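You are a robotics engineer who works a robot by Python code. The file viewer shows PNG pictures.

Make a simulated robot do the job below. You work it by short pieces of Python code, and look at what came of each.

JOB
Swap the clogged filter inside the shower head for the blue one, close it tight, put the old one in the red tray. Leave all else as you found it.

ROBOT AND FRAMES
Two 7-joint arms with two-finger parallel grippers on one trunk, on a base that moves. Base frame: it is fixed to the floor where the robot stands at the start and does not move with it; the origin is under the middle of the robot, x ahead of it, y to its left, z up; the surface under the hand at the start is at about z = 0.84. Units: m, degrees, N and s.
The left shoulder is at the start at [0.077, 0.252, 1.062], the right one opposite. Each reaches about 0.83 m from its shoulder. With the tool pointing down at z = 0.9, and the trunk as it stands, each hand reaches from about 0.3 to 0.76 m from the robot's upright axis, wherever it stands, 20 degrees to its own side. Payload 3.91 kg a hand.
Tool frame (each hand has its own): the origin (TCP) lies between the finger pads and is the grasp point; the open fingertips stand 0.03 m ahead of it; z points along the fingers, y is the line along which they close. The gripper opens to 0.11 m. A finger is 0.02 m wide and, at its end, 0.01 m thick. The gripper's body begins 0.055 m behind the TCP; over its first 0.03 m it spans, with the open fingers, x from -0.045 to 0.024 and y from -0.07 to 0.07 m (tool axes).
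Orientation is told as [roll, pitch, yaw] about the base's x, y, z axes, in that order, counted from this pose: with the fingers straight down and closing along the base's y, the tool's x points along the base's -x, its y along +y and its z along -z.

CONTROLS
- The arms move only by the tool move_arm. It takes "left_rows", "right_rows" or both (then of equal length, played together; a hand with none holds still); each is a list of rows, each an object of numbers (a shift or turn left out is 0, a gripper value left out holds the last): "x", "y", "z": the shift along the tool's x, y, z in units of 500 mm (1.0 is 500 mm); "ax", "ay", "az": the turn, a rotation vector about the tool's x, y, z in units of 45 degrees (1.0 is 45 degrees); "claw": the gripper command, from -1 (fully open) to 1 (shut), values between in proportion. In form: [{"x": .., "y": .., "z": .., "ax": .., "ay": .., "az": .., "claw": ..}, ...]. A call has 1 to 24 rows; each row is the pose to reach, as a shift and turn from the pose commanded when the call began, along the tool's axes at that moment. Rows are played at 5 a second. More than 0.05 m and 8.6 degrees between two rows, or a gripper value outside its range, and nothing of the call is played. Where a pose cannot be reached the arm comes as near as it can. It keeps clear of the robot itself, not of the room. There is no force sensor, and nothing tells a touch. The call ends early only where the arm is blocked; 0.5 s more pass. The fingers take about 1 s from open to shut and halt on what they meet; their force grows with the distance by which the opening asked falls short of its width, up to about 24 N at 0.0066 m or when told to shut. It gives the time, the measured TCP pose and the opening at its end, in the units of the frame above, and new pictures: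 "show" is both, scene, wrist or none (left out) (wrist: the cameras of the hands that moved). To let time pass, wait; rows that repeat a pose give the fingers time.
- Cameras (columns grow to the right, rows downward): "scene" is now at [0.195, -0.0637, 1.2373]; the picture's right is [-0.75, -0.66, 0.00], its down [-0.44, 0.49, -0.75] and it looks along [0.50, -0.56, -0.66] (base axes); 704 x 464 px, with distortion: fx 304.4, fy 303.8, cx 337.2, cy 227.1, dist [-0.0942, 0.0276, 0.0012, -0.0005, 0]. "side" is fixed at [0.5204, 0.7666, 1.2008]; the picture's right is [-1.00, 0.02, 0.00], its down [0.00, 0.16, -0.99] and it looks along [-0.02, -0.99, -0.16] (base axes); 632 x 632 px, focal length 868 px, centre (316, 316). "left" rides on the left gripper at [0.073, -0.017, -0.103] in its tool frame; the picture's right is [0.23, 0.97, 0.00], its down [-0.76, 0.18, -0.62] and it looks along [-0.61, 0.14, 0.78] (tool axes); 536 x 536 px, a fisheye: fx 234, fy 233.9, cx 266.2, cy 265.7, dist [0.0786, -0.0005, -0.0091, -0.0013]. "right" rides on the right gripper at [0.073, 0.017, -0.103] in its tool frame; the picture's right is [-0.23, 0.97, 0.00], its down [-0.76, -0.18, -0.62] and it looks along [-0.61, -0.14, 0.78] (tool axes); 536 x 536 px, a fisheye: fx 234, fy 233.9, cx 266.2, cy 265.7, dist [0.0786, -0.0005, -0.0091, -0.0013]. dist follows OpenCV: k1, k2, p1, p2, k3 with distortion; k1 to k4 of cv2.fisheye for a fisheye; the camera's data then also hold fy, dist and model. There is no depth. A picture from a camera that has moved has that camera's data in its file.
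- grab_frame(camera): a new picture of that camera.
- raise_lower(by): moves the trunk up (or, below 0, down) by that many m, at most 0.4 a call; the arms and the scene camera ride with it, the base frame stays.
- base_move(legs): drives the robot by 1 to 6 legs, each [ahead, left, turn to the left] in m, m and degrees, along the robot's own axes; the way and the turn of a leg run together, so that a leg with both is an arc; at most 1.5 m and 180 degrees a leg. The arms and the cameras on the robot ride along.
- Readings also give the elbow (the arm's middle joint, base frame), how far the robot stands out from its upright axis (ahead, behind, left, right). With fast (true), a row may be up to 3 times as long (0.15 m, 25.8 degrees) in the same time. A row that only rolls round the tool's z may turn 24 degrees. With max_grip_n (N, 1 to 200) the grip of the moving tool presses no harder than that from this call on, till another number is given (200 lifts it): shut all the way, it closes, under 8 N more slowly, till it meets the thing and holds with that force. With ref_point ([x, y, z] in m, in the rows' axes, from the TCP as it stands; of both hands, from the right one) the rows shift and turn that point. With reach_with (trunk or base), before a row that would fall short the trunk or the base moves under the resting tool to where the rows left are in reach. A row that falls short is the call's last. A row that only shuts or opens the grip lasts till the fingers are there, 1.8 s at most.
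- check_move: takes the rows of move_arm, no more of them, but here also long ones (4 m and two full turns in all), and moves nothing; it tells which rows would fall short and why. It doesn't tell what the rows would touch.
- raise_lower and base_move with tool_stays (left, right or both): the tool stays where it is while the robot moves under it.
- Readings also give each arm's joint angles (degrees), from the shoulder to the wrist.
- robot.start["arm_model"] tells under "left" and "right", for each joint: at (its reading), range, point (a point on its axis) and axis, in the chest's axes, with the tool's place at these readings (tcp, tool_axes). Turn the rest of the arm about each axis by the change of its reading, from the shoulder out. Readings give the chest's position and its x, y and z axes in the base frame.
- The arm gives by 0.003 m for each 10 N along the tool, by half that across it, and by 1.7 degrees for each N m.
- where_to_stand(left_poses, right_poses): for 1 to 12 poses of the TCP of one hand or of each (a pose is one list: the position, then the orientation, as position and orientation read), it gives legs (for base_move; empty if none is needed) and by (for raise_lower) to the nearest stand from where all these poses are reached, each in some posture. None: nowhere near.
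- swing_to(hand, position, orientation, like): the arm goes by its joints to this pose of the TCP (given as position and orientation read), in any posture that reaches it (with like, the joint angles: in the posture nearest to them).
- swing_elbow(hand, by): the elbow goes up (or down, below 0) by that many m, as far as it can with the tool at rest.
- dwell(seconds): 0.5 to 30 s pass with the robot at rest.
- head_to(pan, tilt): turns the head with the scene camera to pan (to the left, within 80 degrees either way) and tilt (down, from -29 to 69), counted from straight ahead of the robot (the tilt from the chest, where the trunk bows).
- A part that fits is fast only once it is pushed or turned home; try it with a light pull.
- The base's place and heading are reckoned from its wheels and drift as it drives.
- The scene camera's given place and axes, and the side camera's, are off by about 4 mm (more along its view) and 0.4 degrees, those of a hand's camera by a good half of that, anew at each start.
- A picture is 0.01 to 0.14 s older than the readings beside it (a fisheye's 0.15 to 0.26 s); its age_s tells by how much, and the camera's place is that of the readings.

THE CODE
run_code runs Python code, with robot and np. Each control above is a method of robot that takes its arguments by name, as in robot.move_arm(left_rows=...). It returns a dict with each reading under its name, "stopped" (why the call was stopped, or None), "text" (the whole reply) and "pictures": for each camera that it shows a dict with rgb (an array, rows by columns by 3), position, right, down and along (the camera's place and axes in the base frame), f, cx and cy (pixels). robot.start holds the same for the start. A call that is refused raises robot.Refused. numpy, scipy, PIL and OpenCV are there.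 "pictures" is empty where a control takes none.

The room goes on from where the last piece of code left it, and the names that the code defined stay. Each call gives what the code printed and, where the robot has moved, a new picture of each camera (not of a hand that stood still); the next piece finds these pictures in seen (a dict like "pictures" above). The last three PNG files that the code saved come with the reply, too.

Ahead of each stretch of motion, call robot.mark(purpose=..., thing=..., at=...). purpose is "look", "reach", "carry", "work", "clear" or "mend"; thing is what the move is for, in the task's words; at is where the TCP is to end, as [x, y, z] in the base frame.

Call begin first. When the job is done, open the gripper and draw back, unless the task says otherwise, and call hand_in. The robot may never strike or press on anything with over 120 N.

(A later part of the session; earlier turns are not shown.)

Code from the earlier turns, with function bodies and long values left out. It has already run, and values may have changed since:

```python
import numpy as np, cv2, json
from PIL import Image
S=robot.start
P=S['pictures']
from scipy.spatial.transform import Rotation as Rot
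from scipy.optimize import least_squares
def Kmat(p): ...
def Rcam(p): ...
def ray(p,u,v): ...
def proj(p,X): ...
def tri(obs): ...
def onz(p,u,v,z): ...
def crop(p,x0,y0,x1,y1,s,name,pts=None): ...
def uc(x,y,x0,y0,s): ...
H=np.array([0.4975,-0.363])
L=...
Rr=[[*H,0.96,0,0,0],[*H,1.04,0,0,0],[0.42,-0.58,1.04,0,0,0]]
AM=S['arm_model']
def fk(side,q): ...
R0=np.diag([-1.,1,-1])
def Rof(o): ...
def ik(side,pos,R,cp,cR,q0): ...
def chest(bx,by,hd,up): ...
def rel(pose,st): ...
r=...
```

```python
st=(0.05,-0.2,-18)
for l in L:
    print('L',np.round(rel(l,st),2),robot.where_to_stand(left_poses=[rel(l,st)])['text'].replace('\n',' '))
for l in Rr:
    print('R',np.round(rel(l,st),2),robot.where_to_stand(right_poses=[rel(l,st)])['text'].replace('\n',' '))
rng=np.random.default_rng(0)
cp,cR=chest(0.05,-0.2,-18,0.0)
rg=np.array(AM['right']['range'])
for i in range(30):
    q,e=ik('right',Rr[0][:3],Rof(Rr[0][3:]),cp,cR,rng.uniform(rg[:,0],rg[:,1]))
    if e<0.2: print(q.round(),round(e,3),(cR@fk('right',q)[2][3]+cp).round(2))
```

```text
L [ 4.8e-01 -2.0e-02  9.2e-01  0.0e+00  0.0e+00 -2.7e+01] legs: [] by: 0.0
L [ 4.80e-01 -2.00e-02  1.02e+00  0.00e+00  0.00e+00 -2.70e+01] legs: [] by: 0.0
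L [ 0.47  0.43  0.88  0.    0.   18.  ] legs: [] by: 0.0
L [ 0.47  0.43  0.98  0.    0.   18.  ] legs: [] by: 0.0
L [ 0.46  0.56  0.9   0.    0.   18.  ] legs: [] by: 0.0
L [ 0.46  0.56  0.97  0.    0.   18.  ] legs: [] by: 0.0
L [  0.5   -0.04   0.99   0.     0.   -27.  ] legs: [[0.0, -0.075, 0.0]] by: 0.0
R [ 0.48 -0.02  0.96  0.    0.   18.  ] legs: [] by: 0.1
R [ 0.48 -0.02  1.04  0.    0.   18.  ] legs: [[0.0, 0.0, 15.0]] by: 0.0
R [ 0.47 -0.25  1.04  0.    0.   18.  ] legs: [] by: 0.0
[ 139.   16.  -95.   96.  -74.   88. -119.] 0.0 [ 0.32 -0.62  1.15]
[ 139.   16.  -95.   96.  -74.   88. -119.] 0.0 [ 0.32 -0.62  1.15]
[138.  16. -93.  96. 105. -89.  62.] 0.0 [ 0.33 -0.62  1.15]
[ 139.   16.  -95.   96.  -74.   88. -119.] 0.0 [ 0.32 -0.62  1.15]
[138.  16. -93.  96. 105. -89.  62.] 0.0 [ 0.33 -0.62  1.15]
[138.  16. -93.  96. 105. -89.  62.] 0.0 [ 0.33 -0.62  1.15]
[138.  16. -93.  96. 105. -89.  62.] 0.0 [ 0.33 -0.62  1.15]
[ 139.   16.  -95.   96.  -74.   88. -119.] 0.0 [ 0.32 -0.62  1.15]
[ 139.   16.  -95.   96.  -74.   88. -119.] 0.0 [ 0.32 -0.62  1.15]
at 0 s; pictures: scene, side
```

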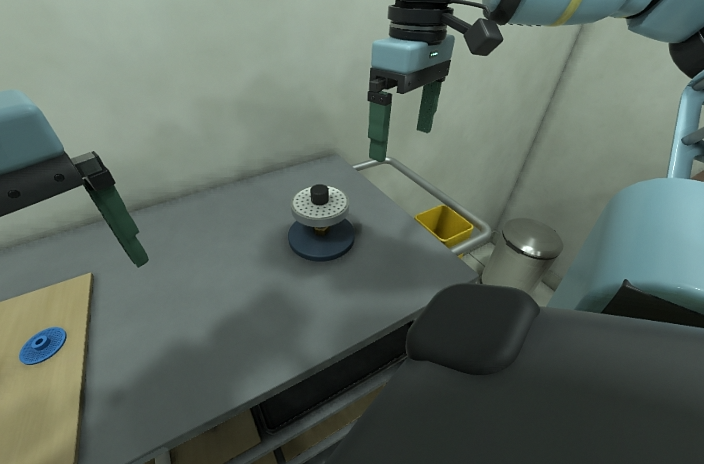

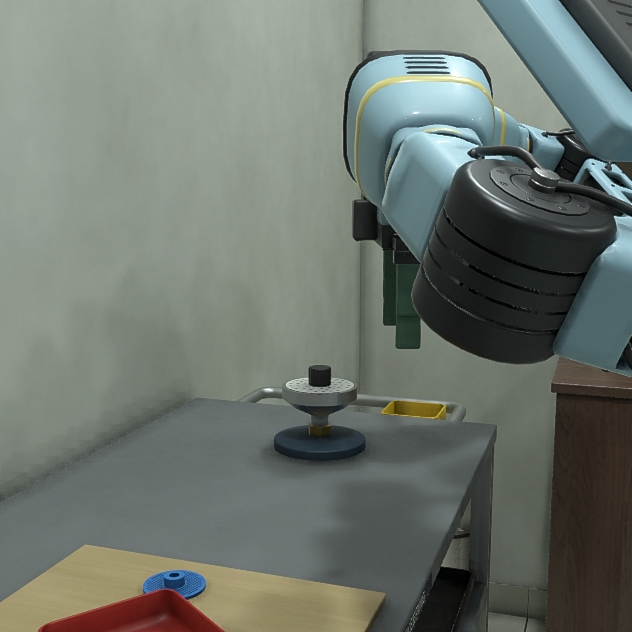

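```python
np.set_printoptions(suppress=True,precision=4,linewidth=160)
last=dict(S)
def meas(side,r=None):
    r=r or last
    return np.array(r[side+'_position'],float),Rof(r[side+'_orientation'])
cmd={s:meas(s) for s in('left','right')}
def claw(w): return float(np.clip(1-2*w/0.11,-1,1))
def row(p0,Ra,p,R,c=None):
    d=Ra.T@(np.array(p)-p0)/0.5; rv=np.degrees(Rot.from_matrix(Ra.T@R).as_rotvec())/45
    o=dict(x=float(d[0]),y=float(d[1]),z=float(d[2]),ax=float(rv[0]),ay=float(rv[1]),az=float(rv[2]))
    if c is not None:o['claw']=float(c)
    return o
def chk(side,poses):
    p0,Ra=cmd[side]
    return robot.check_move(**{side+'_rows':[row(p0,Ra,p[:3],Rof(p[3:])) for p in poses]})['text']
print(chk('left',[[0.5,-0.04,0.99,0,0,-27],[0.48,-0.02,0.92,0,0,-27],[0.47,0.43,0.98,0,0,18],[0.46,0.56,0.92,0,0,18]]))
print(chk('left',[[0.48,-0.1,0.99,0,0,-27],[0.48,-0.1,0.92,0,0,-27]]))
print(chk('right',[[0.48,-0.02,1.04,0,0,18]]))
print(chk('right',[[0.48,-0.1,0.96,0,0,18]]))
print(chk('right',[[0.4975,-0.363,0.96,0,0,0]]))
```

```text
every row is in reach
every row is in reach
right hand would fall short: row 1 (row 1: joint 2 at its end (1 is at the shoulder); short by 0.111 m and 5.0 degrees; the last pose is in reach with the trunk moved by 0.15 m; with reach_with the robot looks for a place from which the rows are in reach)
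right hand would fall short: row 1 (row 1: joint 2 at its end (1 is at the shoulder); short by 0.025 m and 1.0 degrees; the last pose is in reach with the trunk moved by 0.05 m; with reach_with the robot looks for a place from which the rows are in reach)
every row is in reach
at 0 s; pictures: scene, side
```

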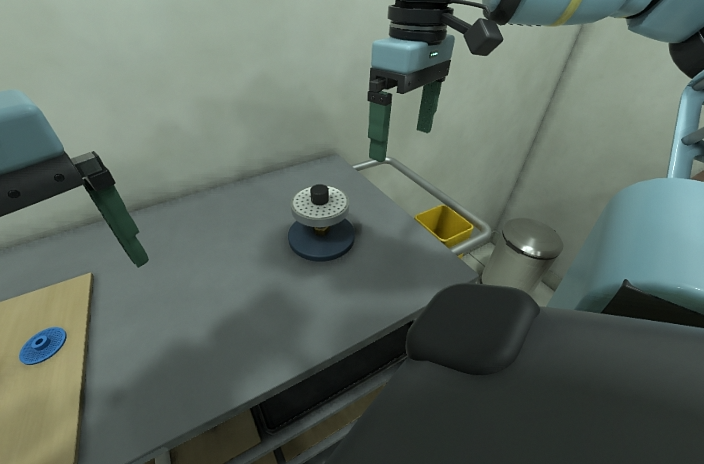

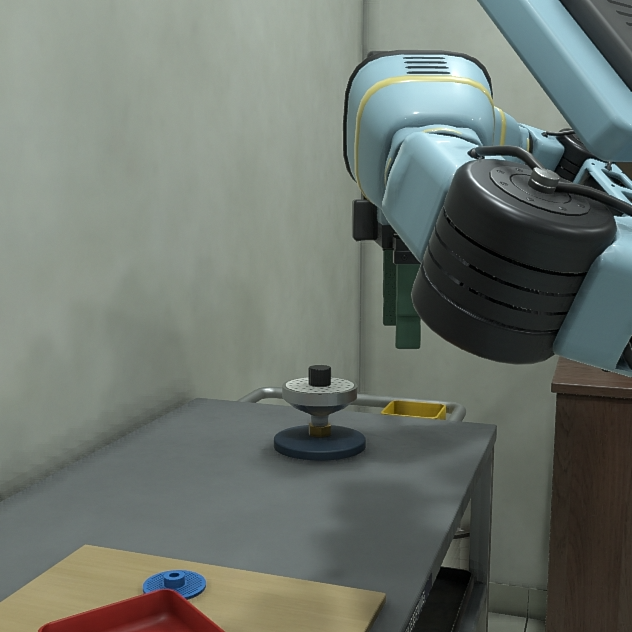

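```python
print('knee',onz(P['left'],345,38,0.40),onz(P['left'],345,38,0.5),tri([(P['left'],260,14),(P['right'],352,17)]))
def show(r,keys=None):
    global last
    for k,v in r.items():
        if k!='pictures': last[k]=v
    print('stopped',r.get('stopped'),'clock',r.get('clock'))
    for s in('left','right'):
        if s+'_position' in r: print(s,r[s+'_position'],r[s+'_orientation'],r[s+'_gripper_width'],r[s+'_joint angles'])
    print('base',r.get('robot x, y, heading'),'chest',r.get('chest position'))
robot.mark(purpose='reach',thing='shower head',at=[0.42,-0.34,1.084])
r=robot.base_move(legs=[[0.046,-0.183,-18]]);show(r);print(r['text'])
robot.mark(purpose='look',thing='shower head',at=list(r['left_position']))
r=robot.head_to(pan=15,tilt=42);show(r);print(r['text'])
```

```text
knee [0.0966 0.1327 0.4   ] [0.1299 0.1107 0.5   ] (array([ 0.108 , -0.1165,  0.433 ]), [0.0003, 0.0003])
stopped None clock 2.3
left [0.4186, -0.3382, 1.0839] [0.0, 0.1, -17.9] 0.1096 [135.8, 5.8, -68.6, 89.7, -75.6, 112.3, -90.7]
right [0.2592, -0.7058, 1.0725] [0.0, -0.1, -17.9] 0.1101 [28.1, 115.2, 23.3, 111.3, 120.3, -96.7, 29.3]
base [0.0114, -0.1831, -17.9] chest [0.0723, -0.2026, 1.0727]
clock: 2.3
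left_position: [0.4186, -0.3382, 1.0839]
left_orientation: [0.0, 0.1, -17.9]
left_gripper_width: 0.1096
left_joint angles: [135.8, 5.8, -68.6, 89.7, -75.6, 112.3, -90.7]
left_elbow: [0.4747, -0.06, 1.1522]
right_position: [0.2592, -0.7058, 1.0725]
right_orientation: [0.0, -0.1, -17.9]
right_gripper_width: 0.1101
right_joint angles: [28.1, 115.2, 23.3, 111.3, 120.3, -96.7, 29.3]
right_elbow: [-0.0436, -0.7401, 1.2107]
trunk travel left (down, up): [-0.325, 0.189]
robot x, y, heading: [0.0114, -0.1831, -17.9]
stands out: [0.488, 0.312, 0.324, 0.626]
chest position: [0.0723, -0.2026, 1.0727]
chest axes: [[0.8047, -0.2604, -0.5336], [0.3073, 0.9516, -0.0008], [0.508, -0.1633, 0.8458]]
head pan, tilt: [-48.6, 41.3]
stopped None clock 4.1
left [0.4175, -0.3395, 1.0837] [0.0, 0.1, -17.9] 0.1096 [135.7, 5.7, -68.6, 89.7, -75.6, 112.3, -90.7]
right [0.2587, -0.7074, 1.0741] [0.0, 0.0, -17.9] 0.1101 [28.1, 115.2, 23.3, 111.3, 120.3, -96.7, 29.3]
base [0.0113, -0.1836, -17.9] chest [0.0711, -0.2044, 1.0723]
clock: 4.1
left_position: [0.4175, -0.3395, 1.0837]
left_orientation: [0.0, 0.1, -17.9]
left_gripper_width: 0.1096
left_joint angles: [135.7, 5.7, -68.6, 89.7, -75.6, 112.3, -90.7]
left_elbow: [0.4747, -0.06, 1.1522]
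right_position: [0.2587, -0.7074, 1.0741]
right_orientation: [0.0, 0.0, -17.9]
right_gripper_width: 0.1101
right_joint angles: [28.1, 115.2, 23.3, 111.3, 120.3, -96.7, 29.3]
right_elbow: [-0.0436, -0.7401, 1.2107]
trunk travel left (down, up): [-0.325, 0.189]
robot x, y, heading: [0.0113, -0.1836, -17.9]
stands out: [0.488, 0.311, 0.323, 0.627]
chest position: [0.0711, -0.2044, 1.0723]
chest axes: [[0.8047, -0.2602, -0.5337], [0.3076, 0.9515, 0.0], [0.5078, -0.1642, 0.8457]]
head pan, tilt: [15.0, 41.9]
at 4 s; pictures: scene, right, left, side
```

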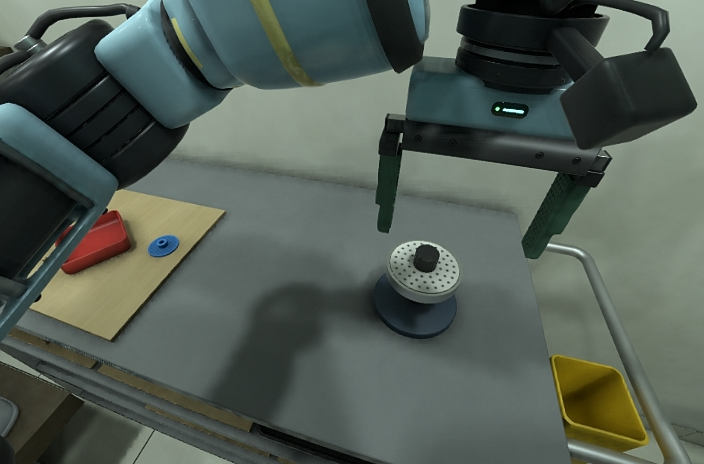

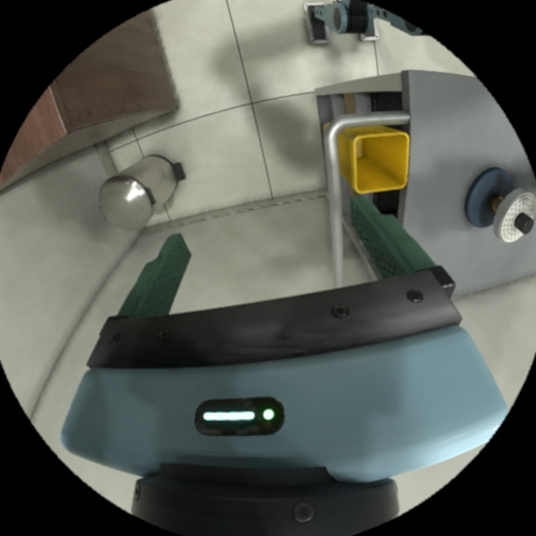

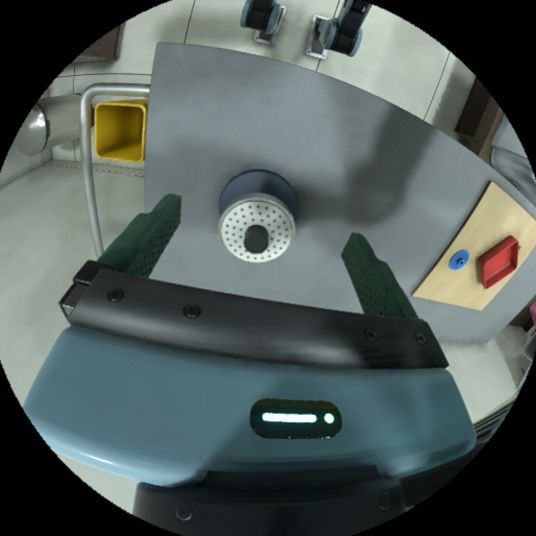

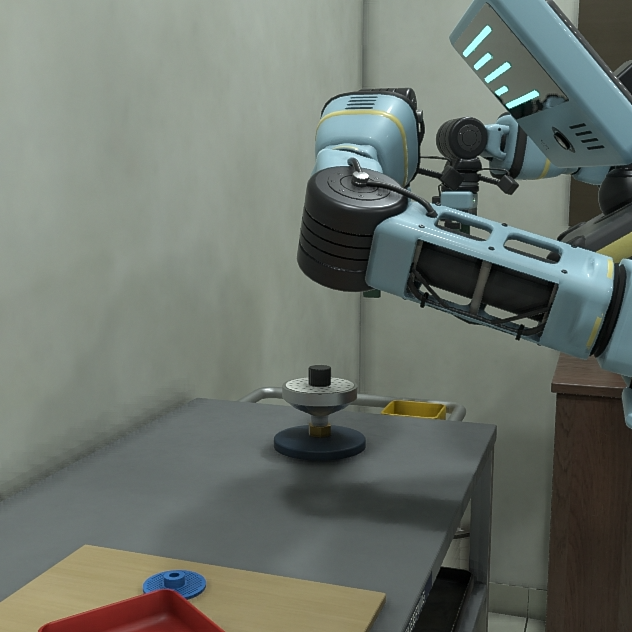

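```python
P1=dict(seen)
for c in P1: print(c,P1[c]['position'],P1[c]['along'])
crop(P1['left'],205,165,315,275,8,'a.png')
crop(P1['scene'],365,230,475,340,8,'b.png')
crop(P1['left'],435,225,530,300,10,'c.png')
```

```text
scene [ 0.2313 -0.2314  1.2364] [ 0.743  -0.0375 -0.6682]
right [ 0.1941 -0.6682  1.1761] [ 0.5347 -0.3216 -0.7815]
left [ 0.3422 -0.333   1.1861] [ 0.6226 -0.0529 -0.7807]
side [0.5204 0.7666 1.2008] [-0.0155 -0.9875 -0.1567]
at 4 s; pictures: a.png, b.png, c.png
```

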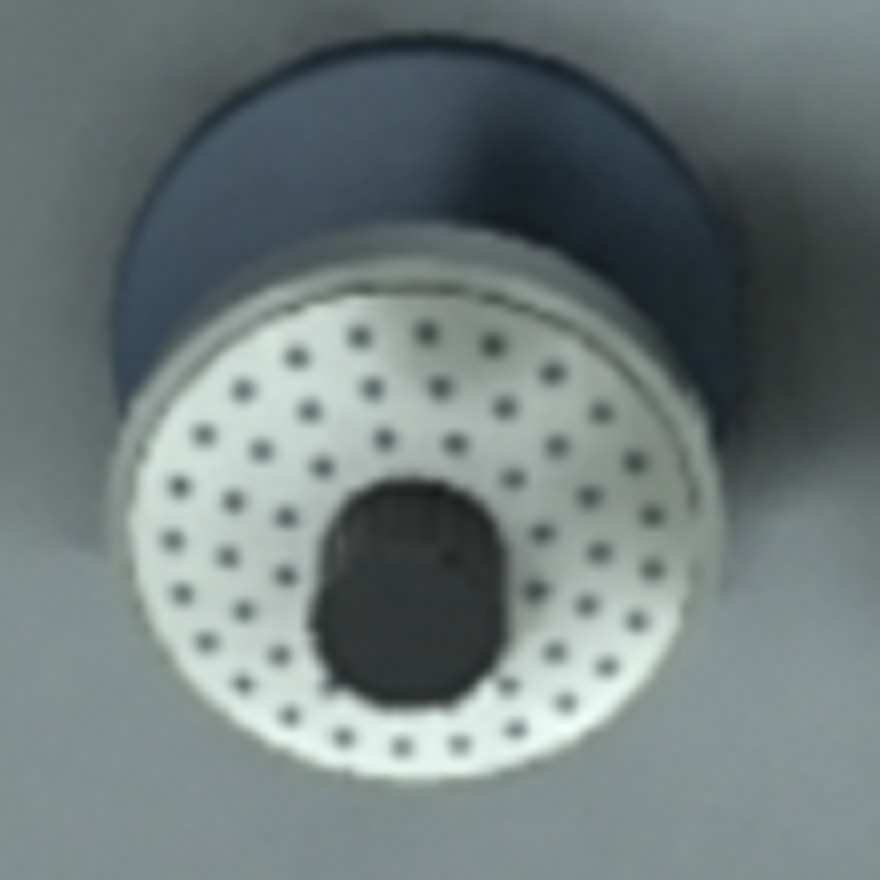

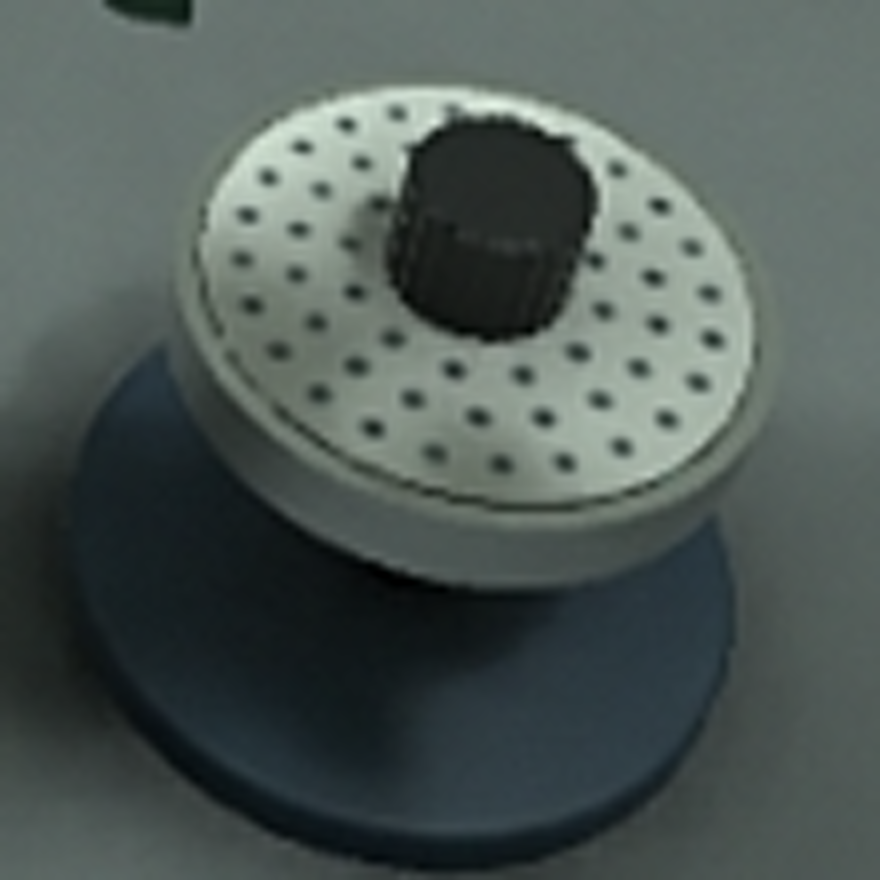

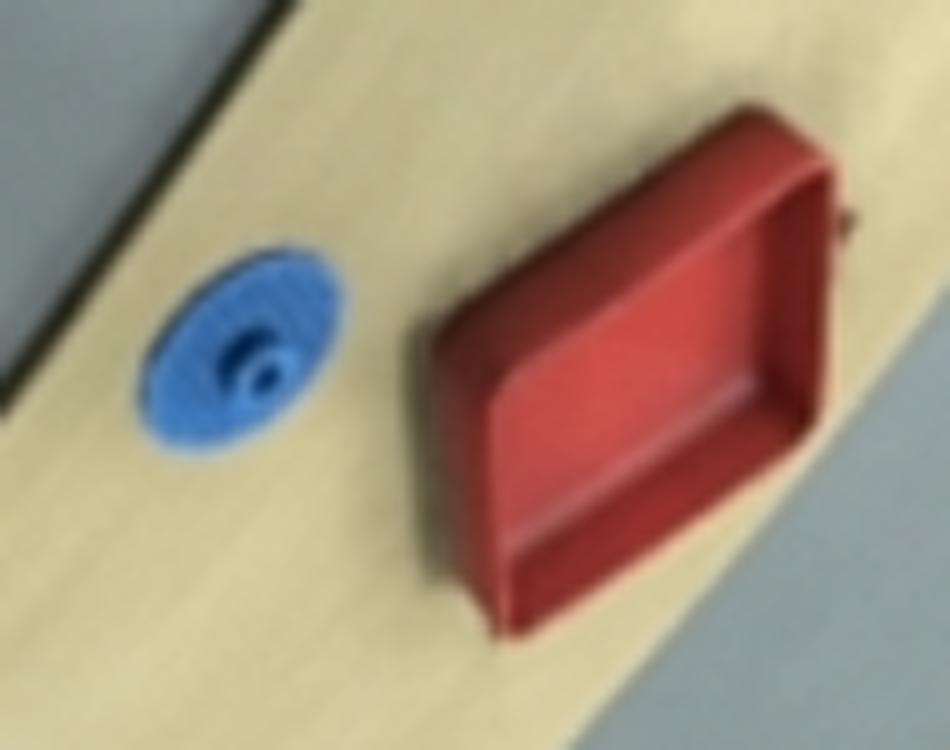

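```python
from scipy import ndimage as ndi
def holes(p,C,rad=0.043,rin=0.017,sig=None,thr=6):
    g=p['rgb'].astype(float).mean(2)
    a=np.linspace(0,2*np.pi,40)
    ring=proj(p,np.c_[C[0]+rad*np.cos(a),C[1]+rad*np.sin(a),0*a+C[2]])
    sc=np.ptp(ring,axis=0).max()/(2*rad)
    sig=sig or max(0.8,0.0012*sc)
    x0,y0=np.maximum(ring.min(0).astype(int)-6,0);x1,y1=ring.max(0).astype(int)+7
    s=4;G=cv2.resize(g[y0:y1,x0:x1],None,fx=s,fy=s,interpolation=cv2.INTER_CUBIC)
    D=ndi.gaussian_filter(G,sig*s*1.8)-ndi.gaussian_filter(G,sig*s*0.8)
    mx=(D==ndi.maximum_filter(D,int(sig*s*3)|1))&(D>thr*0.5)
    out=[]
    for y,x in zip(*np.nonzero(mx)):
        rr=sig*s*2.6;aa=np.linspace(0,2*np.pi,12,endpoint=False)
        v=ndi.map_coordinates(G,[y+rr*np.sin(aa),x+rr*np.cos(aa)],order=1,mode='nearest')
        if v.min()>G[y,x]+thr*1.5:
            u,vv=uc(x,y,x0,y0,s);X=onz(p,u,vv,C[2]);d=np.hypot(*(X[:2]-C[:2]))
            if rin<d<rad: out.append((u,vv))
    return np.array(out)
kt,e=tri([(P1['left'],*uc(410,625,205,165,8)),(P1['scene'],*uc(503,182,365,230,8))]);print(kt,e)
print(tri([(P1['left'],*uc(410,625,205,165,8)),(P1['scene'],*uc(503,182,365,230,8)),(P1['side'],*uc(479,140,260,350,8))]))
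for c,uv in(('left',uc(410,625,205,165,8)),('scene',uc(503,182,365,230,8))): print(c,onz(P1[c],*uv,0.951))
for c,PP in(('left',P1),('scene',P1),('right',P),('scene',P)):
    p=PP[c]
    C=np.r_[onz(p,*( uc(410,625,205,165,8) if (c=='left') else uc(503,182,365,230,8)),0.951)[:2],0.93] if PP is P1 else np.array([0.4975,-0.363,0.93])
    h=holes(p,C,rad=0.046,rin=0.012);X=np.array([onz(p,u,v,0.93) for u,v in h])
    c0=C[:2].copy()
    def res(c0):
        d=np.hypot(*(X[:,:2]-c0[:2]).T);return np.min(np.abs(d[:,None]-c0[2:][None]),1)
    s=least_squares(res,np.r_[c0,0.021,0.030,0.039],loss='soft_l1',f_scale=0.0005)
    print(c,len(h),s.x,np.median(s.fun))
    d=np.hypot(*(X[:,:2]-s.x[:2]).T);an=np.degrees(np.arctan2(*(X[:,1::-1]-s.x[1::-1]).T))
    for rr in s.x[2:]: print(np.sort(an[abs(d-rr)<0.002]).round())
```

```text
[ 0.4879 -0.358   0.9585] [0.0008, 0.0008]
(array([ 0.4953, -0.3603,  0.9515]), [0.0026, 0.0021, 0.0033])
left [ 0.4935 -0.3584  0.951 ]
scene [ 0.4939 -0.3617  0.951 ]
left 53 [ 0.4935 -0.3587  0.0209  0.0296  0.0385] 0.00013801089631054753
[-174. -144. -114.  -83.   66.   96.  126.  156.]
[-174. -154. -134. -114.  -94.  -74.  -54.   26.   45.   65.   86.  106.  126.  146.  166.]
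[-174. -159. -144. -129. -114.  -99.  -84.  -69.  -54.  -39.  -24.   -9.    5.   21.   36.   51.   66.   81.   95.  111.  126.  141.  156.  171.]
scene 47 [ 0.4923 -0.3609  0.0213  0.0302  0.0391] 9.949639308022562e-05
[-174. -144. -114.  -84.   38.   66.   97.  126.  156.]
[-174. -154. -135. -114.  -94.  -74.   26.   47.   66.   86.  106.  126.  146.  166.]
[-174. -159. -144. -129. -114.  -99.  -84.  -69.  -54.    6.   21.   36.   51.   66.   81.   96.  111.  126.  141.  156.  171.]
right 41 [ 0.4962 -0.3647  0.0209  0.0295  0.0381] 8.640743417820396e-05
[-175. -144. -114.  -84.  -55.   96.  126.  156.]
[-175. -155. -134. -114.  -94.  -74.  -54.  -34.   66.   86.  105.  126.  146.  165.]
[-174. -159. -144. -129. -114.  -99.  -84.  -69.  -54.  -39.  -24.   -9.   36.   51.   66.   81.  141.  155.  171.]
scene 45 [ 0.4951 -0.3581  0.0213  0.03    0.0389] 0.0002012484008282328
[-173. -144. -113.   37.   65.   95.  126.  155.]
[-173. -154. -134. -114.  -95.    6.   24.   45.   66.   87.  106.  126.  146.  166.]
[-174. -159. -145. -129. -114.  -99.  -85.  -67.   -9.    7.   20.   36.   52.   66.   81.   96.  111.  125.  141.  156.  171.]
at 4 s; pictures: none, as the robot has not moved
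```

```python
from scipy.spatial.transform import Slerp
cmd['left']=(np.array([0.418,-0.3389,1.0838]),Rof([0,0.05,-17.9]))
cmd['right']=(np.array([0.259,-0.7066,1.0733]),Rof([0,0,-17.9]))
cl={'left':-1.0,'right':-1.0}
def yawof(R): return Rot.from_matrix(R@R0).as_euler('xyz',degrees=True)
def play(paths,show_='none',**kw):
    # paths: side -> list of (p,R,claw)
    n=max(len(v) for v in paths.values());a={}
    for s,v in paths.items():
        v=v+[v[-1]]*(n-len(v));p0,Ra=cmd[s]
        a[s+'_rows']=[row(p0,Ra,p,R,c) for p,R,c in v]
    r=robot.move_arm(**a,show=show_,**kw)
    for s,v in paths.items():
        cmd[s]=(np.array(v[-1][0],float),v[-1][1])
        if v[-1][2] is not None: cl[s]=v[-1][2]
    show(r)
    if r['stopped'] or 'short' in r['text']: print('!!',r['text'])
    for s in paths: print('  cmd',s,cmd[s][0],yawof(cmd[s][1]).round(1),'err mm',((np.array(r[s+'_position'])-cmd[s][0])*1000).round(1))
    return r
def path(side,wps,yaw=None,w=None,n=None,rnd=0.03,vmax=0.045,ease=True,wspan=(0,1),yspan=(0,1),tilt=(0,0)):
    p0,Ra=cmd[side];pts=[p0]+[np.array(q,float) for q in wps]
    dense=[pts[0]]
    for i in range(1,len(pts)-1):
        a,b,c=pts[i-1:i+2];r1=min(rnd,0.5*np.linalg.norm(b-a));r2=min(rnd,0.5*np.linalg.norm(c-b))
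        A=b+(a-b)/np.linalg.norm(a-b)*r1;Cc=b+(c-b)/np.linalg.norm(c-b)*r2
        dense+=[(1-t)**2*A+2*t*(1-t)*b+t*t*Cc for t in np.linspace(0,1,15)]
    dense.append(pts[-1]);dense=np.array(dense)
    s=np.r_[0,np.cumsum(np.linalg.norm(np.diff(dense,axis=0),axis=1)+1e-9)];Ltot=s[-1]
    Rb=Ra if yaw is None else Rof([*tilt,yaw]);rv=Rot.from_matrix(Ra.T@Rb).as_rotvec()
    def gen(n):
        t=np.arange(1,n+1)/n
        if ease:
            v=np.minimum(1,np.minimum(np.arange(1,n+1)/2.5,np.arange(n,0,-1)/3.5));t=np.cumsum(v)/v.sum()
        out=[]
        for u in t:
            p=np.array([np.interp(u*Ltot,s,dense[:,k]) for k in range(3)])
            c=cl[side] if w is None else cl[side]+(claw(w)-cl[side])*np.clip((u-wspan[0])/(wspan[1]-wspan[0]),0,1)
            out.append((p,Ra@Rot.from_rotvec(rv*np.clip((u-yspan[0])/(yspan[1]-yspan[0]),0,1)).as_matrix(),c))
        return out
    if n: return gen(n)
    for n in range(2,25):
        o=gen(n);pp=[(p0,Ra,0)]+o
        if all(np.linalg.norm(b[0]-a[0])<=vmax and np.degrees(Rot.from_matrix(a[1].T@b[1]).magnitude())<=8.4 for a,b in zip(pp,pp[1:])): return o
    raise ValueError('too long')
def chkp(side,v):
    p0,Ra=cmd[side]; return robot.check_move(**{side+'_rows':[row(p0,Ra,p,R) for p,R,c in v]})['text']
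WAIT=[0.58,-0.08,1.03]
v=path('left',[WAIT],yaw=-30,w=0.04);t=chkp('left',v);print(len(v),t)
if 'every row' in t:
    robot.mark(purpose='clear',thing='shower head',at=WAIT)
    r=play({'left':v})
def chestnow(): return np.array(last['chest position']),np.array(last['chest axes']).T
cp,cR=chestnow()
for yw in(-110,-90,-60,0,90,200):
    q,e=ik('right',[0.493,-0.3595,1.03],Rof([0,0,yw]),cp,cR,[138,16,-93,96,105,-89,62-yw]);print(yw,q.round(),round(e,2))
```

```text
9 every row is in reach
stopped None clock 6.3
left [0.5808, -0.0803, 1.0322] [0.0, -0.1, -30.0] 0.04 [141.2, 50.1, -88.1, 99.9, -74.9, 103.9, -140.2]
right [0.2587, -0.7074, 1.0741] [0.0, 0.0, -17.9] 0.1101 [28.0, 115.1, 23.2, 111.4, 120.2, -96.6, 29.3]
base [0.0113, -0.1836, -17.9] chest [0.0723, -0.2035, 1.0736]
  cmd left [ 0.58 -0.08  1.03] [  0.   0. -30.] err mm [ 0.8 -0.3  2.2]
-110 [144.  13. -92.  84. 111. -95. 164.] 0.0
-90 [144.  13. -92.  84. 111. -95. 144.] 0.0
-60 [144.  13. -92.  84. 111. -95. 114.] 0.0
0 [144.  13. -92.  84. 111. -95.  54.] 0.0
90 [144.  13. -92.  84. 111. -95. -36.] 0.0
200 [ 144.   13.  -92.   84.  111.  -95. -146.] 0.0
at 6 s; pictures: scene, left, side
```

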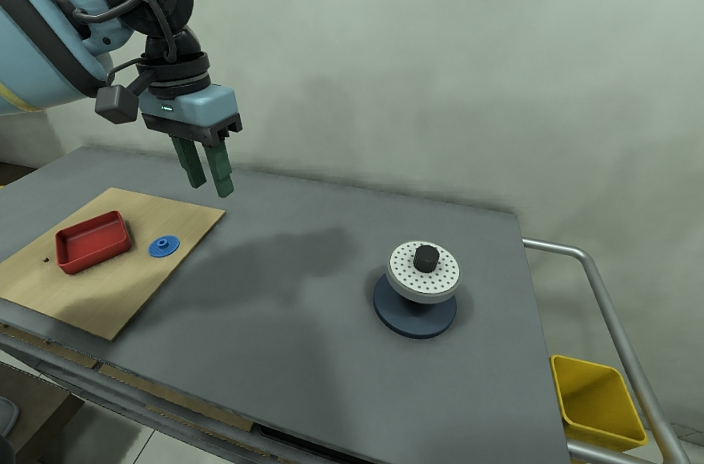

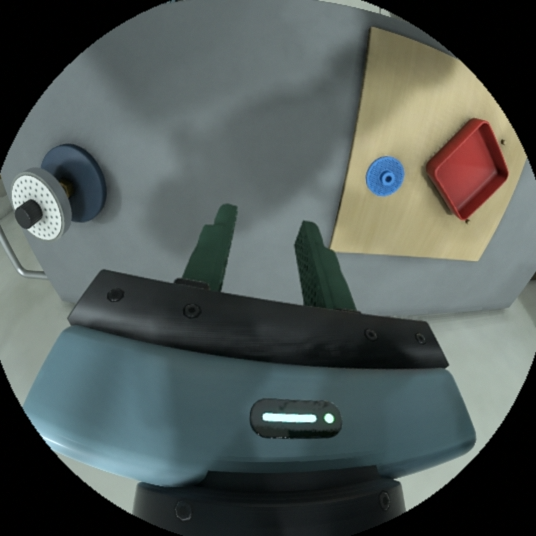

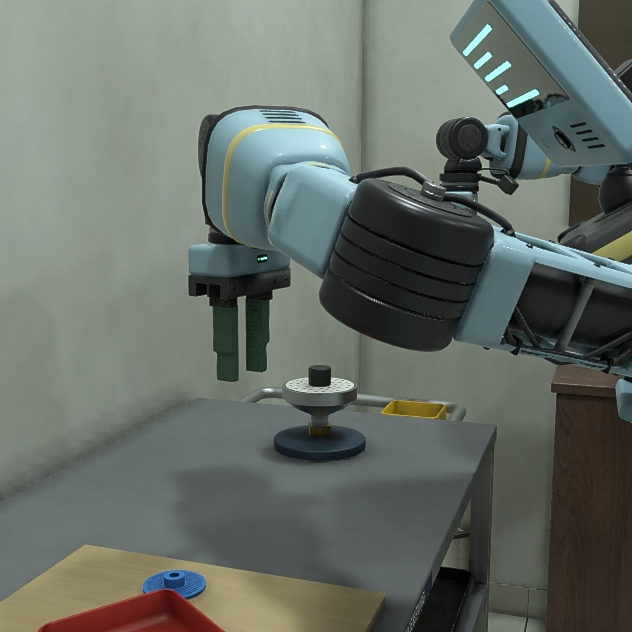

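```python
P2=dict(seen)
q0=np.array(last['right_joint angles']);q1,e=ik('right',[0.493,-0.3595,1.03],Rof([0,0,-40]),cp,cR,[144,13,-92,84,111,-95,94])
for t in np.linspace(0,1,11):
    p,R,pts=fk('right',q0+(q1-q0)*t);p=cR@p+cp;R=cR@R
    print(round(t,1),p,R[:,2].round(2),'elbow',(cR@pts[3]+cp).round(2),'wrist',(cR@pts[5]+cp).round(2))
```

```text
0.0 [ 0.259  -0.7078  1.0725] [-0.  0. -1.] elbow [-0.04 -0.74  1.21] wrist [ 0.26 -0.71  1.26]
0.1 [ 0.2462 -0.7379  1.0489] [ 0.1   0.15 -0.98] elbow [-0.07 -0.76  1.16] wrist [ 0.23 -0.77  1.24]
0.2 [ 0.2529 -0.7471  1.0163] [ 0.18  0.31 -0.93] elbow [-0.07 -0.77  1.1 ] wrist [ 0.22 -0.81  1.19]
0.3 [ 0.2806 -0.7349  0.9851] [ 0.22  0.45 -0.87] elbow [-0.05 -0.78  1.05] wrist [ 0.24 -0.82  1.15]
0.4 [ 0.324  -0.702   0.9647] [ 0.21  0.56 -0.8 ] elbow [-0.   -0.78  1.01] wrist [ 0.28 -0.81  1.12]
0.5 [ 0.3734 -0.6512  0.9593] [ 0.15  0.64 -0.76] elbow [ 0.06 -0.77  0.99] wrist [ 0.34 -0.77  1.1 ]
0.6 [ 0.4187 -0.5876  0.9677] [ 0.07  0.65 -0.76] elbow [ 0.12 -0.75  0.99] wrist [ 0.41 -0.71  1.11]
0.7 [ 0.4527 -0.5183  0.9841] [-0.02  0.59 -0.81] elbow [ 0.19 -0.73  1.02] wrist [ 0.46 -0.63  1.14]
0.8 [ 0.4737 -0.452   1.0017] [-0.07  0.46 -0.89] elbow [ 0.24 -0.69  1.07] wrist [ 0.49 -0.54  1.17]
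0.9 [ 0.4851 -0.397   1.0167] [-0.07  0.26 -0.96] elbow [ 0.27 -0.64  1.12] wrist [ 0.5  -0.45  1.2 ]
1.0 [ 0.493  -0.3595  1.03  ] [-0.  0. -1.] elbow [ 0.29 -0.59  1.18] wrist [ 0.49 -0.36  1.22]
at 6 s; pictures: none, as the robot has not moved
```

```python
T=[0.493,-0.3595,1.03]
robot.mark(purpose='reach',thing='shower head face plate knob',at=T)
try:
    r=robot.swing_to(hand='right',position=T,orientation=[0,0,-40],like=[float(x) for x in q1]);show(r);print(r['text'])
    cmd['right']=(np.array(T),Rof([0,0,-40]))
except robot.Refused as e: print('refused',e)
```

```text
stopped None clock 11.3
left [0.5805, -0.0806, 1.0323] [0.1, -0.1, -29.9] 0.04 [142.4, 50.0, -89.2, 99.8, -74.3, 103.6, -140.3]
right [0.4923, -0.3591, 1.0285] [0.0, 0.0, -39.9] 0.1101 [143.7, 13.3, -91.7, 84.2, 110.4, -95.3, 93.5]
base [0.0113, -0.1836, -17.9] chest [0.0723, -0.2031, 1.0714]
clock: 11.3
left_position: [0.5805, -0.0806, 1.0323]
left_orientation: [0.1, -0.1, -29.9]
left_gripper_width: 0.04
left_joint angles: [142.4, 50.0, -89.2, 99.8, -74.3, 103.6, -140.3]
left_elbow: [0.449, 0.1896, 1.145]
right_position: [0.4923, -0.3591, 1.0285]
right_orientation: [0.0, 0.0, -39.9]
right_gripper_width: 0.1101
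right_joint angles: [143.7, 13.3, -91.7, 84.2, 110.4, -95.3, 93.5]
right_elbow: [0.2896, -0.5894, 1.1827]
trunk travel left (down, up): [-0.325, 0.189]
robot x, y, heading: [0.0113, -0.1836, -17.9]
stands out: [0.558, 0.312, 0.556, 0.362]
chest position: [0.0723, -0.2031, 1.0714]
chest axes: [[0.8042, -0.26, -0.5346], [0.3076, 0.9515, 0.0], [0.5086, -0.1644, 0.8451]]
head pan, tilt: [15.0, 41.9]
at 11 s; pictures: scene, right, side
```

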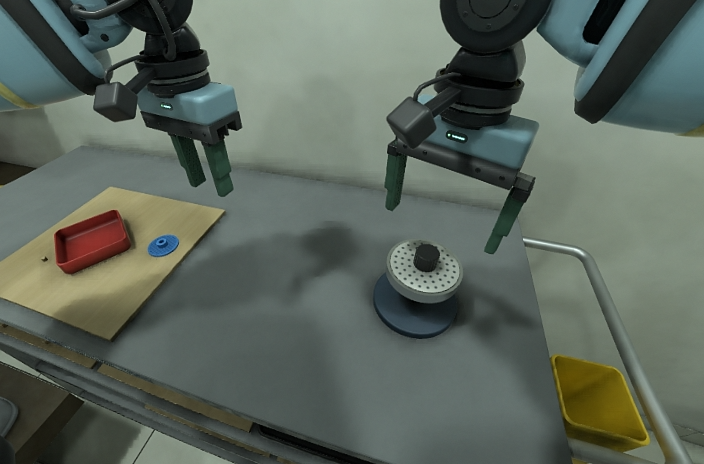

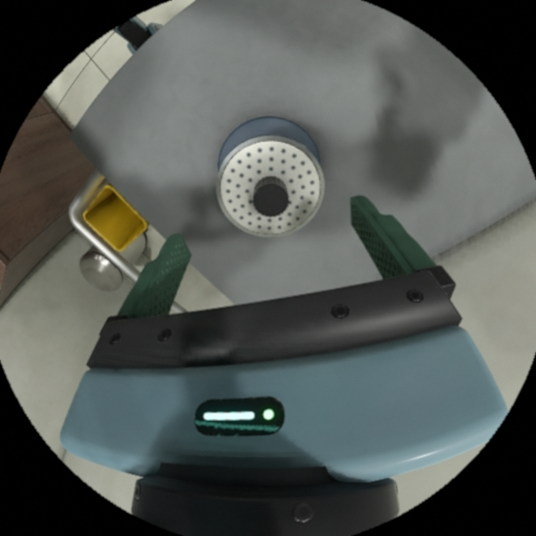

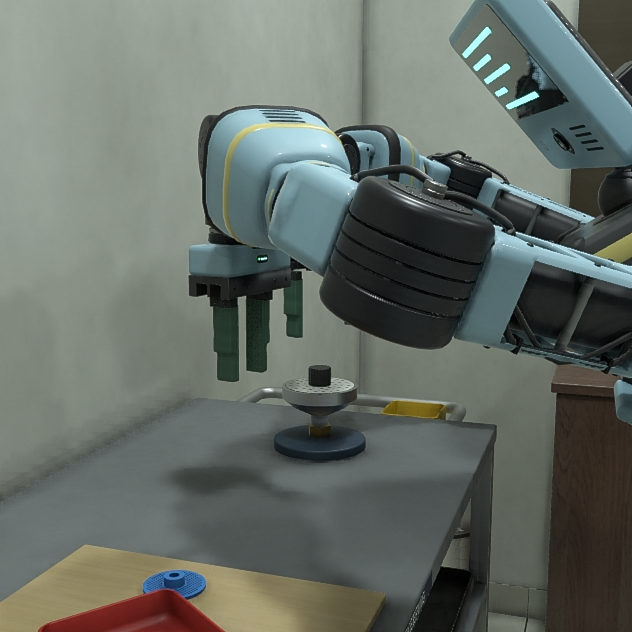

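```python
P3=dict(seen);last3=dict(last)
def mount(p,pos,o):
    R=Rof(o);return R.T@(p['position']-np.array(pos)),Rcam(p)@R
print(mount(P['right'],S['right_position'],S['right_orientation']))
print(mount(P3['right'],last['right_position'],last['right_orientation']))
print(mount(P1['right'],[0.2587,-0.7074,1.0741],[0,0,-17.9]))
print(mount(P['left'],S['left_position'],S['left_orientation']))
print(mount(P2['left'],[0.5808,-0.0803,1.0322],[0,-0.1,-30]))
print(mount(P1['left'],[0.4175,-0.3395,1.0837],[0,0.1,-17.9]))
RAD=np.array([0.021,0.030,0.039])
def pattern(C,ph,rad=None,tilt=(0,0)):
    rad=RAD if rad is None else rad
    o=[]
    for r_,n in zip(rad,(12,18,24)):
        a=np.radians(ph+np.arange(n)*360/n);o.append(np.c_[r_*np.cos(a),r_*np.sin(a),0*a])
    return np.vstack(o)@Rot.from_euler('xy',tilt,degrees=True).as_matrix().T+C
def fitplate(p,C0,free_tilt=False,free_rad=False,rad=0.046,verbose=True,thr=6):
    h=holes(p,np.array(C0),rad=rad,rin=0.012,thr=thr)
    def unpack(x): return x[:3],x[3],(np.r_[x[6:8],0.039] if free_rad else None),(x[4:6] if free_tilt else (0,0))
    def res(x):
        q=proj(p,pattern(*unpack(x)));d=h[:,None]-q[None];i=np.argmin((d**2).sum(2),1)
        return d[np.arange(len(h)),i].ravel()
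    best=None
    for ph in range(0,60,6):
        s=least_squares(res,np.r_[C0,ph,0,0,0.021,0.030],loss='cauchy',f_scale=0.5,x_scale=[.001,.001,.001,1,1,1,.001,.001])
        if best is None or s.cost<best.cost: best=s
    x=best.x.copy();x[3]%=60;e=np.hypot(*best.fun.reshape(-1,2).T)
    if verbose: print('plate',x[:3],'phase %.1f'%x[3],'tilt',x[4:6].round(2) if free_tilt else '',x[6:] if free_rad else '','n',len(h),'good',(e<0.7).sum(),'med %.2f'%np.median(e))
    return x
for p in(P3['right'],P['right'],P1['left'],P2['left'],P3['scene'],P1['scene'],P2['scene']):
    fitplate(p,[0.4935,-0.3605,0.93],free_rad=True)
x=fitplate(P3['right'],[0.4935,-0.3605,0.93],free_tilt=True)
crop(P3['right'],130,100,440,320,3,'a.png',proj(P3['right'],pattern(x[:3],x[3],None,x[4:6])))
```

```text
(array([ 0.0718,  0.0169, -0.1032]), array([[-0.2276,  0.9738, -0.0017],
       [-0.7615, -0.1791, -0.6229],
       [-0.6068, -0.1405,  0.7823]]))
(array([ 0.0727,  0.0172, -0.1047]), array([[-0.2262,  0.9741,  0.0007],
       [-0.7627, -0.1767, -0.6222],
       [-0.606 , -0.1413,  0.7829]]))
(array([ 0.0735,  0.0174, -0.102 ]), array([[-0.2271,  0.9739,  0.0001],
       [-0.7611, -0.1774, -0.624 ],
       [-0.6077, -0.1417,  0.7815]]))
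(array([ 0.0722, -0.0173, -0.1039]), array([[ 0.2298,  0.9732, -0.0013],
       [-0.7597,  0.1785, -0.6253],
       [-0.6084,  0.1447,  0.7804]]))
(array([ 0.0739, -0.0168, -0.103 ]), array([[ 0.2282,  0.9736, -0.0004],
       [-0.7616,  0.1783, -0.6231],
       [-0.6065,  0.1425,  0.7822]]))
(array([ 0.0738, -0.017 , -0.1023]), array([[ 0.2267,  0.974 ,  0.0012],
       [-0.7592,  0.1775, -0.6262],
       [-0.6101,  0.141 ,  0.7797]]))
plate [ 0.4964 -0.3585  0.9263] phase 6.0 tilt  [0.0213 0.0302] n 52 good 49 med 0.13
plate [ 0.5001 -0.3638  0.9245] phase 5.7 tilt  [0.0214 0.0302] n 43 good 41 med 0.09
plate [ 0.4962 -0.3592  0.9257] phase 5.9 tilt  [0.0213 0.0301] n 51 good 47 med 0.10
plate [ 0.4928 -0.3651  0.9284] phase 6.3 tilt  [0.0226 0.03  ] n 40 good 14 med 1.43
plate [ 0.4916 -0.3607  0.9307] phase 6.0 tilt  [0.0213 0.0302] n 47 good 44 med 0.12
plate [ 0.4916 -0.3606  0.9307] phase 6.1 tilt  [0.0213 0.0301] n 48 good 44 med 0.10
plate [ 0.4916 -0.3606  0.9307] phase 6.1 tilt  [0.0213 0.0301] n 49 good 44 med 0.11
plate [ 0.4963 -0.3583  0.9269] phase 5.9 tilt [-0.14  0.47]  n 52 good 49 med 0.17
at 11 s; pictures: a.png
```

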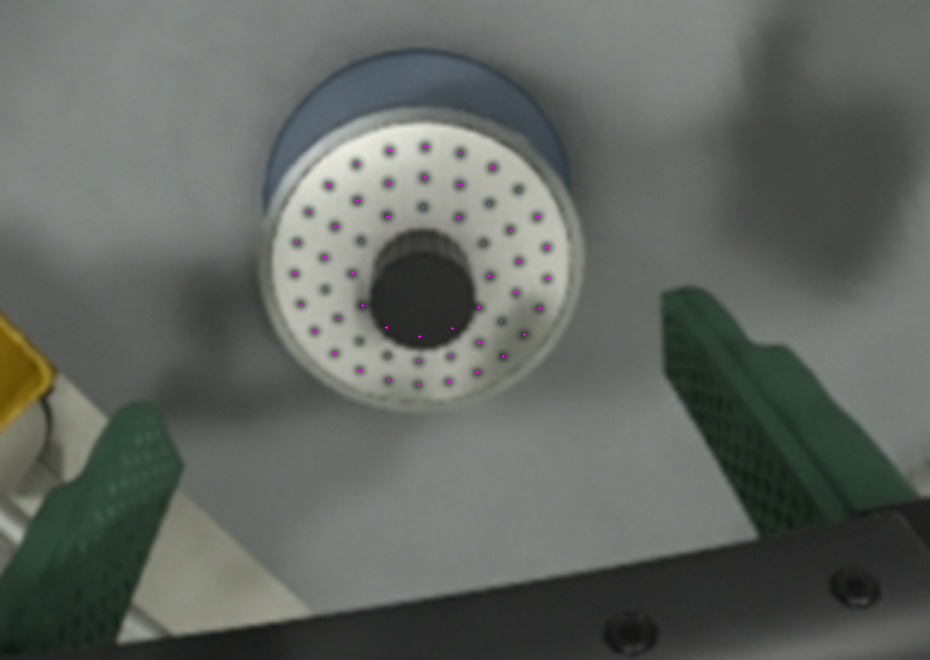

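```python
MR={'right':Rcam(P['right'])@R0}
MR['left']=MR['right']*np.array([[-1,1,-1],[1,-1,1],[1,-1,1]])
MP={'right':np.array([0.073,0.017,-0.103]),'left':np.array([0.073,-0.017,-0.103])}
def tcp(p,side):
    R=Rcam(p).T@MR[side];return p['position']-R@MP[side],R
def ptcp(p,side):
    a,R=tcp(p,side);print('  tcp by cam',side,a,yawof(R).round(2));return a,R
ptcp(P3['right'],'right');ptcp(P2['left'],'left');ptcp(P1['left'],'left');ptcp(P1['right'],'right')
T=[0.4945,-0.3592,0.974]
v=path('right',[T],yaw=-105,w=0.05,wspan=(0,0.8));t=chkp('right',v);print(len(v),t)
if 'every row' in t:
    robot.mark(purpose='reach',thing='shower head face plate knob',at=T)
    r=play({'right':v})
P4={c:robot.grab_frame(camera=c)['pictures'][c] for c in('right','scene','side')}
ptcp(P4['right'],'right')
x=fitplate(P4['right'],[0.495,-0.359,0.928],free_rad=True)
crop(P4['right'],160,130,380,330,4,'a.png')
crop(P4['side'],260,310,380,430,8,'b.png')
```

```text
tcp by cam right [ 0.4926 -0.359   1.0301] [ -0.02   0.08 -39.82]
  tcp by cam left [ 0.5802 -0.0796  1.0322] [  0.02  -0.09 -29.96]
  tcp by cam left [ 0.4171 -0.3394  1.0833] [ -0.02  -0.13 -17.95]
  tcp by cam right [ 0.2584 -0.7068  1.0732] [ -0.02  -0.05 -17.87]
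10 every row is in reach
stopped None clock 13.7
left [0.5807, -0.0806, 1.0317] [0.1, 0.0, -29.9] 0.04 [141.9, 50.1, -89.4, 100.0, -74.5, 103.2, -140.3]
right [0.4955, -0.36, 0.9739] [-0.3, -0.1, -105.1] 0.0511 [143.3, 13.5, -100.8, 87.8, 110.9, -85.6, 158.6]
base [0.0113, -0.1836, -17.9] chest [0.0714, -0.2022, 1.0749]
  cmd right [ 0.4945 -0.3592  0.974 ] [   0.    0. -105.] err mm [ 1.  -0.8 -0.1]
  tcp by cam right [ 0.4947 -0.36    0.9748] [  -0.18   -0.   -105.07]
plate [ 0.4979 -0.3583  0.9254] phase 5.7 tilt  [0.0212 0.0302] n 42 good 37 med 0.17
at 14 s; pictures: scene, right, side, a.png, b.png
```

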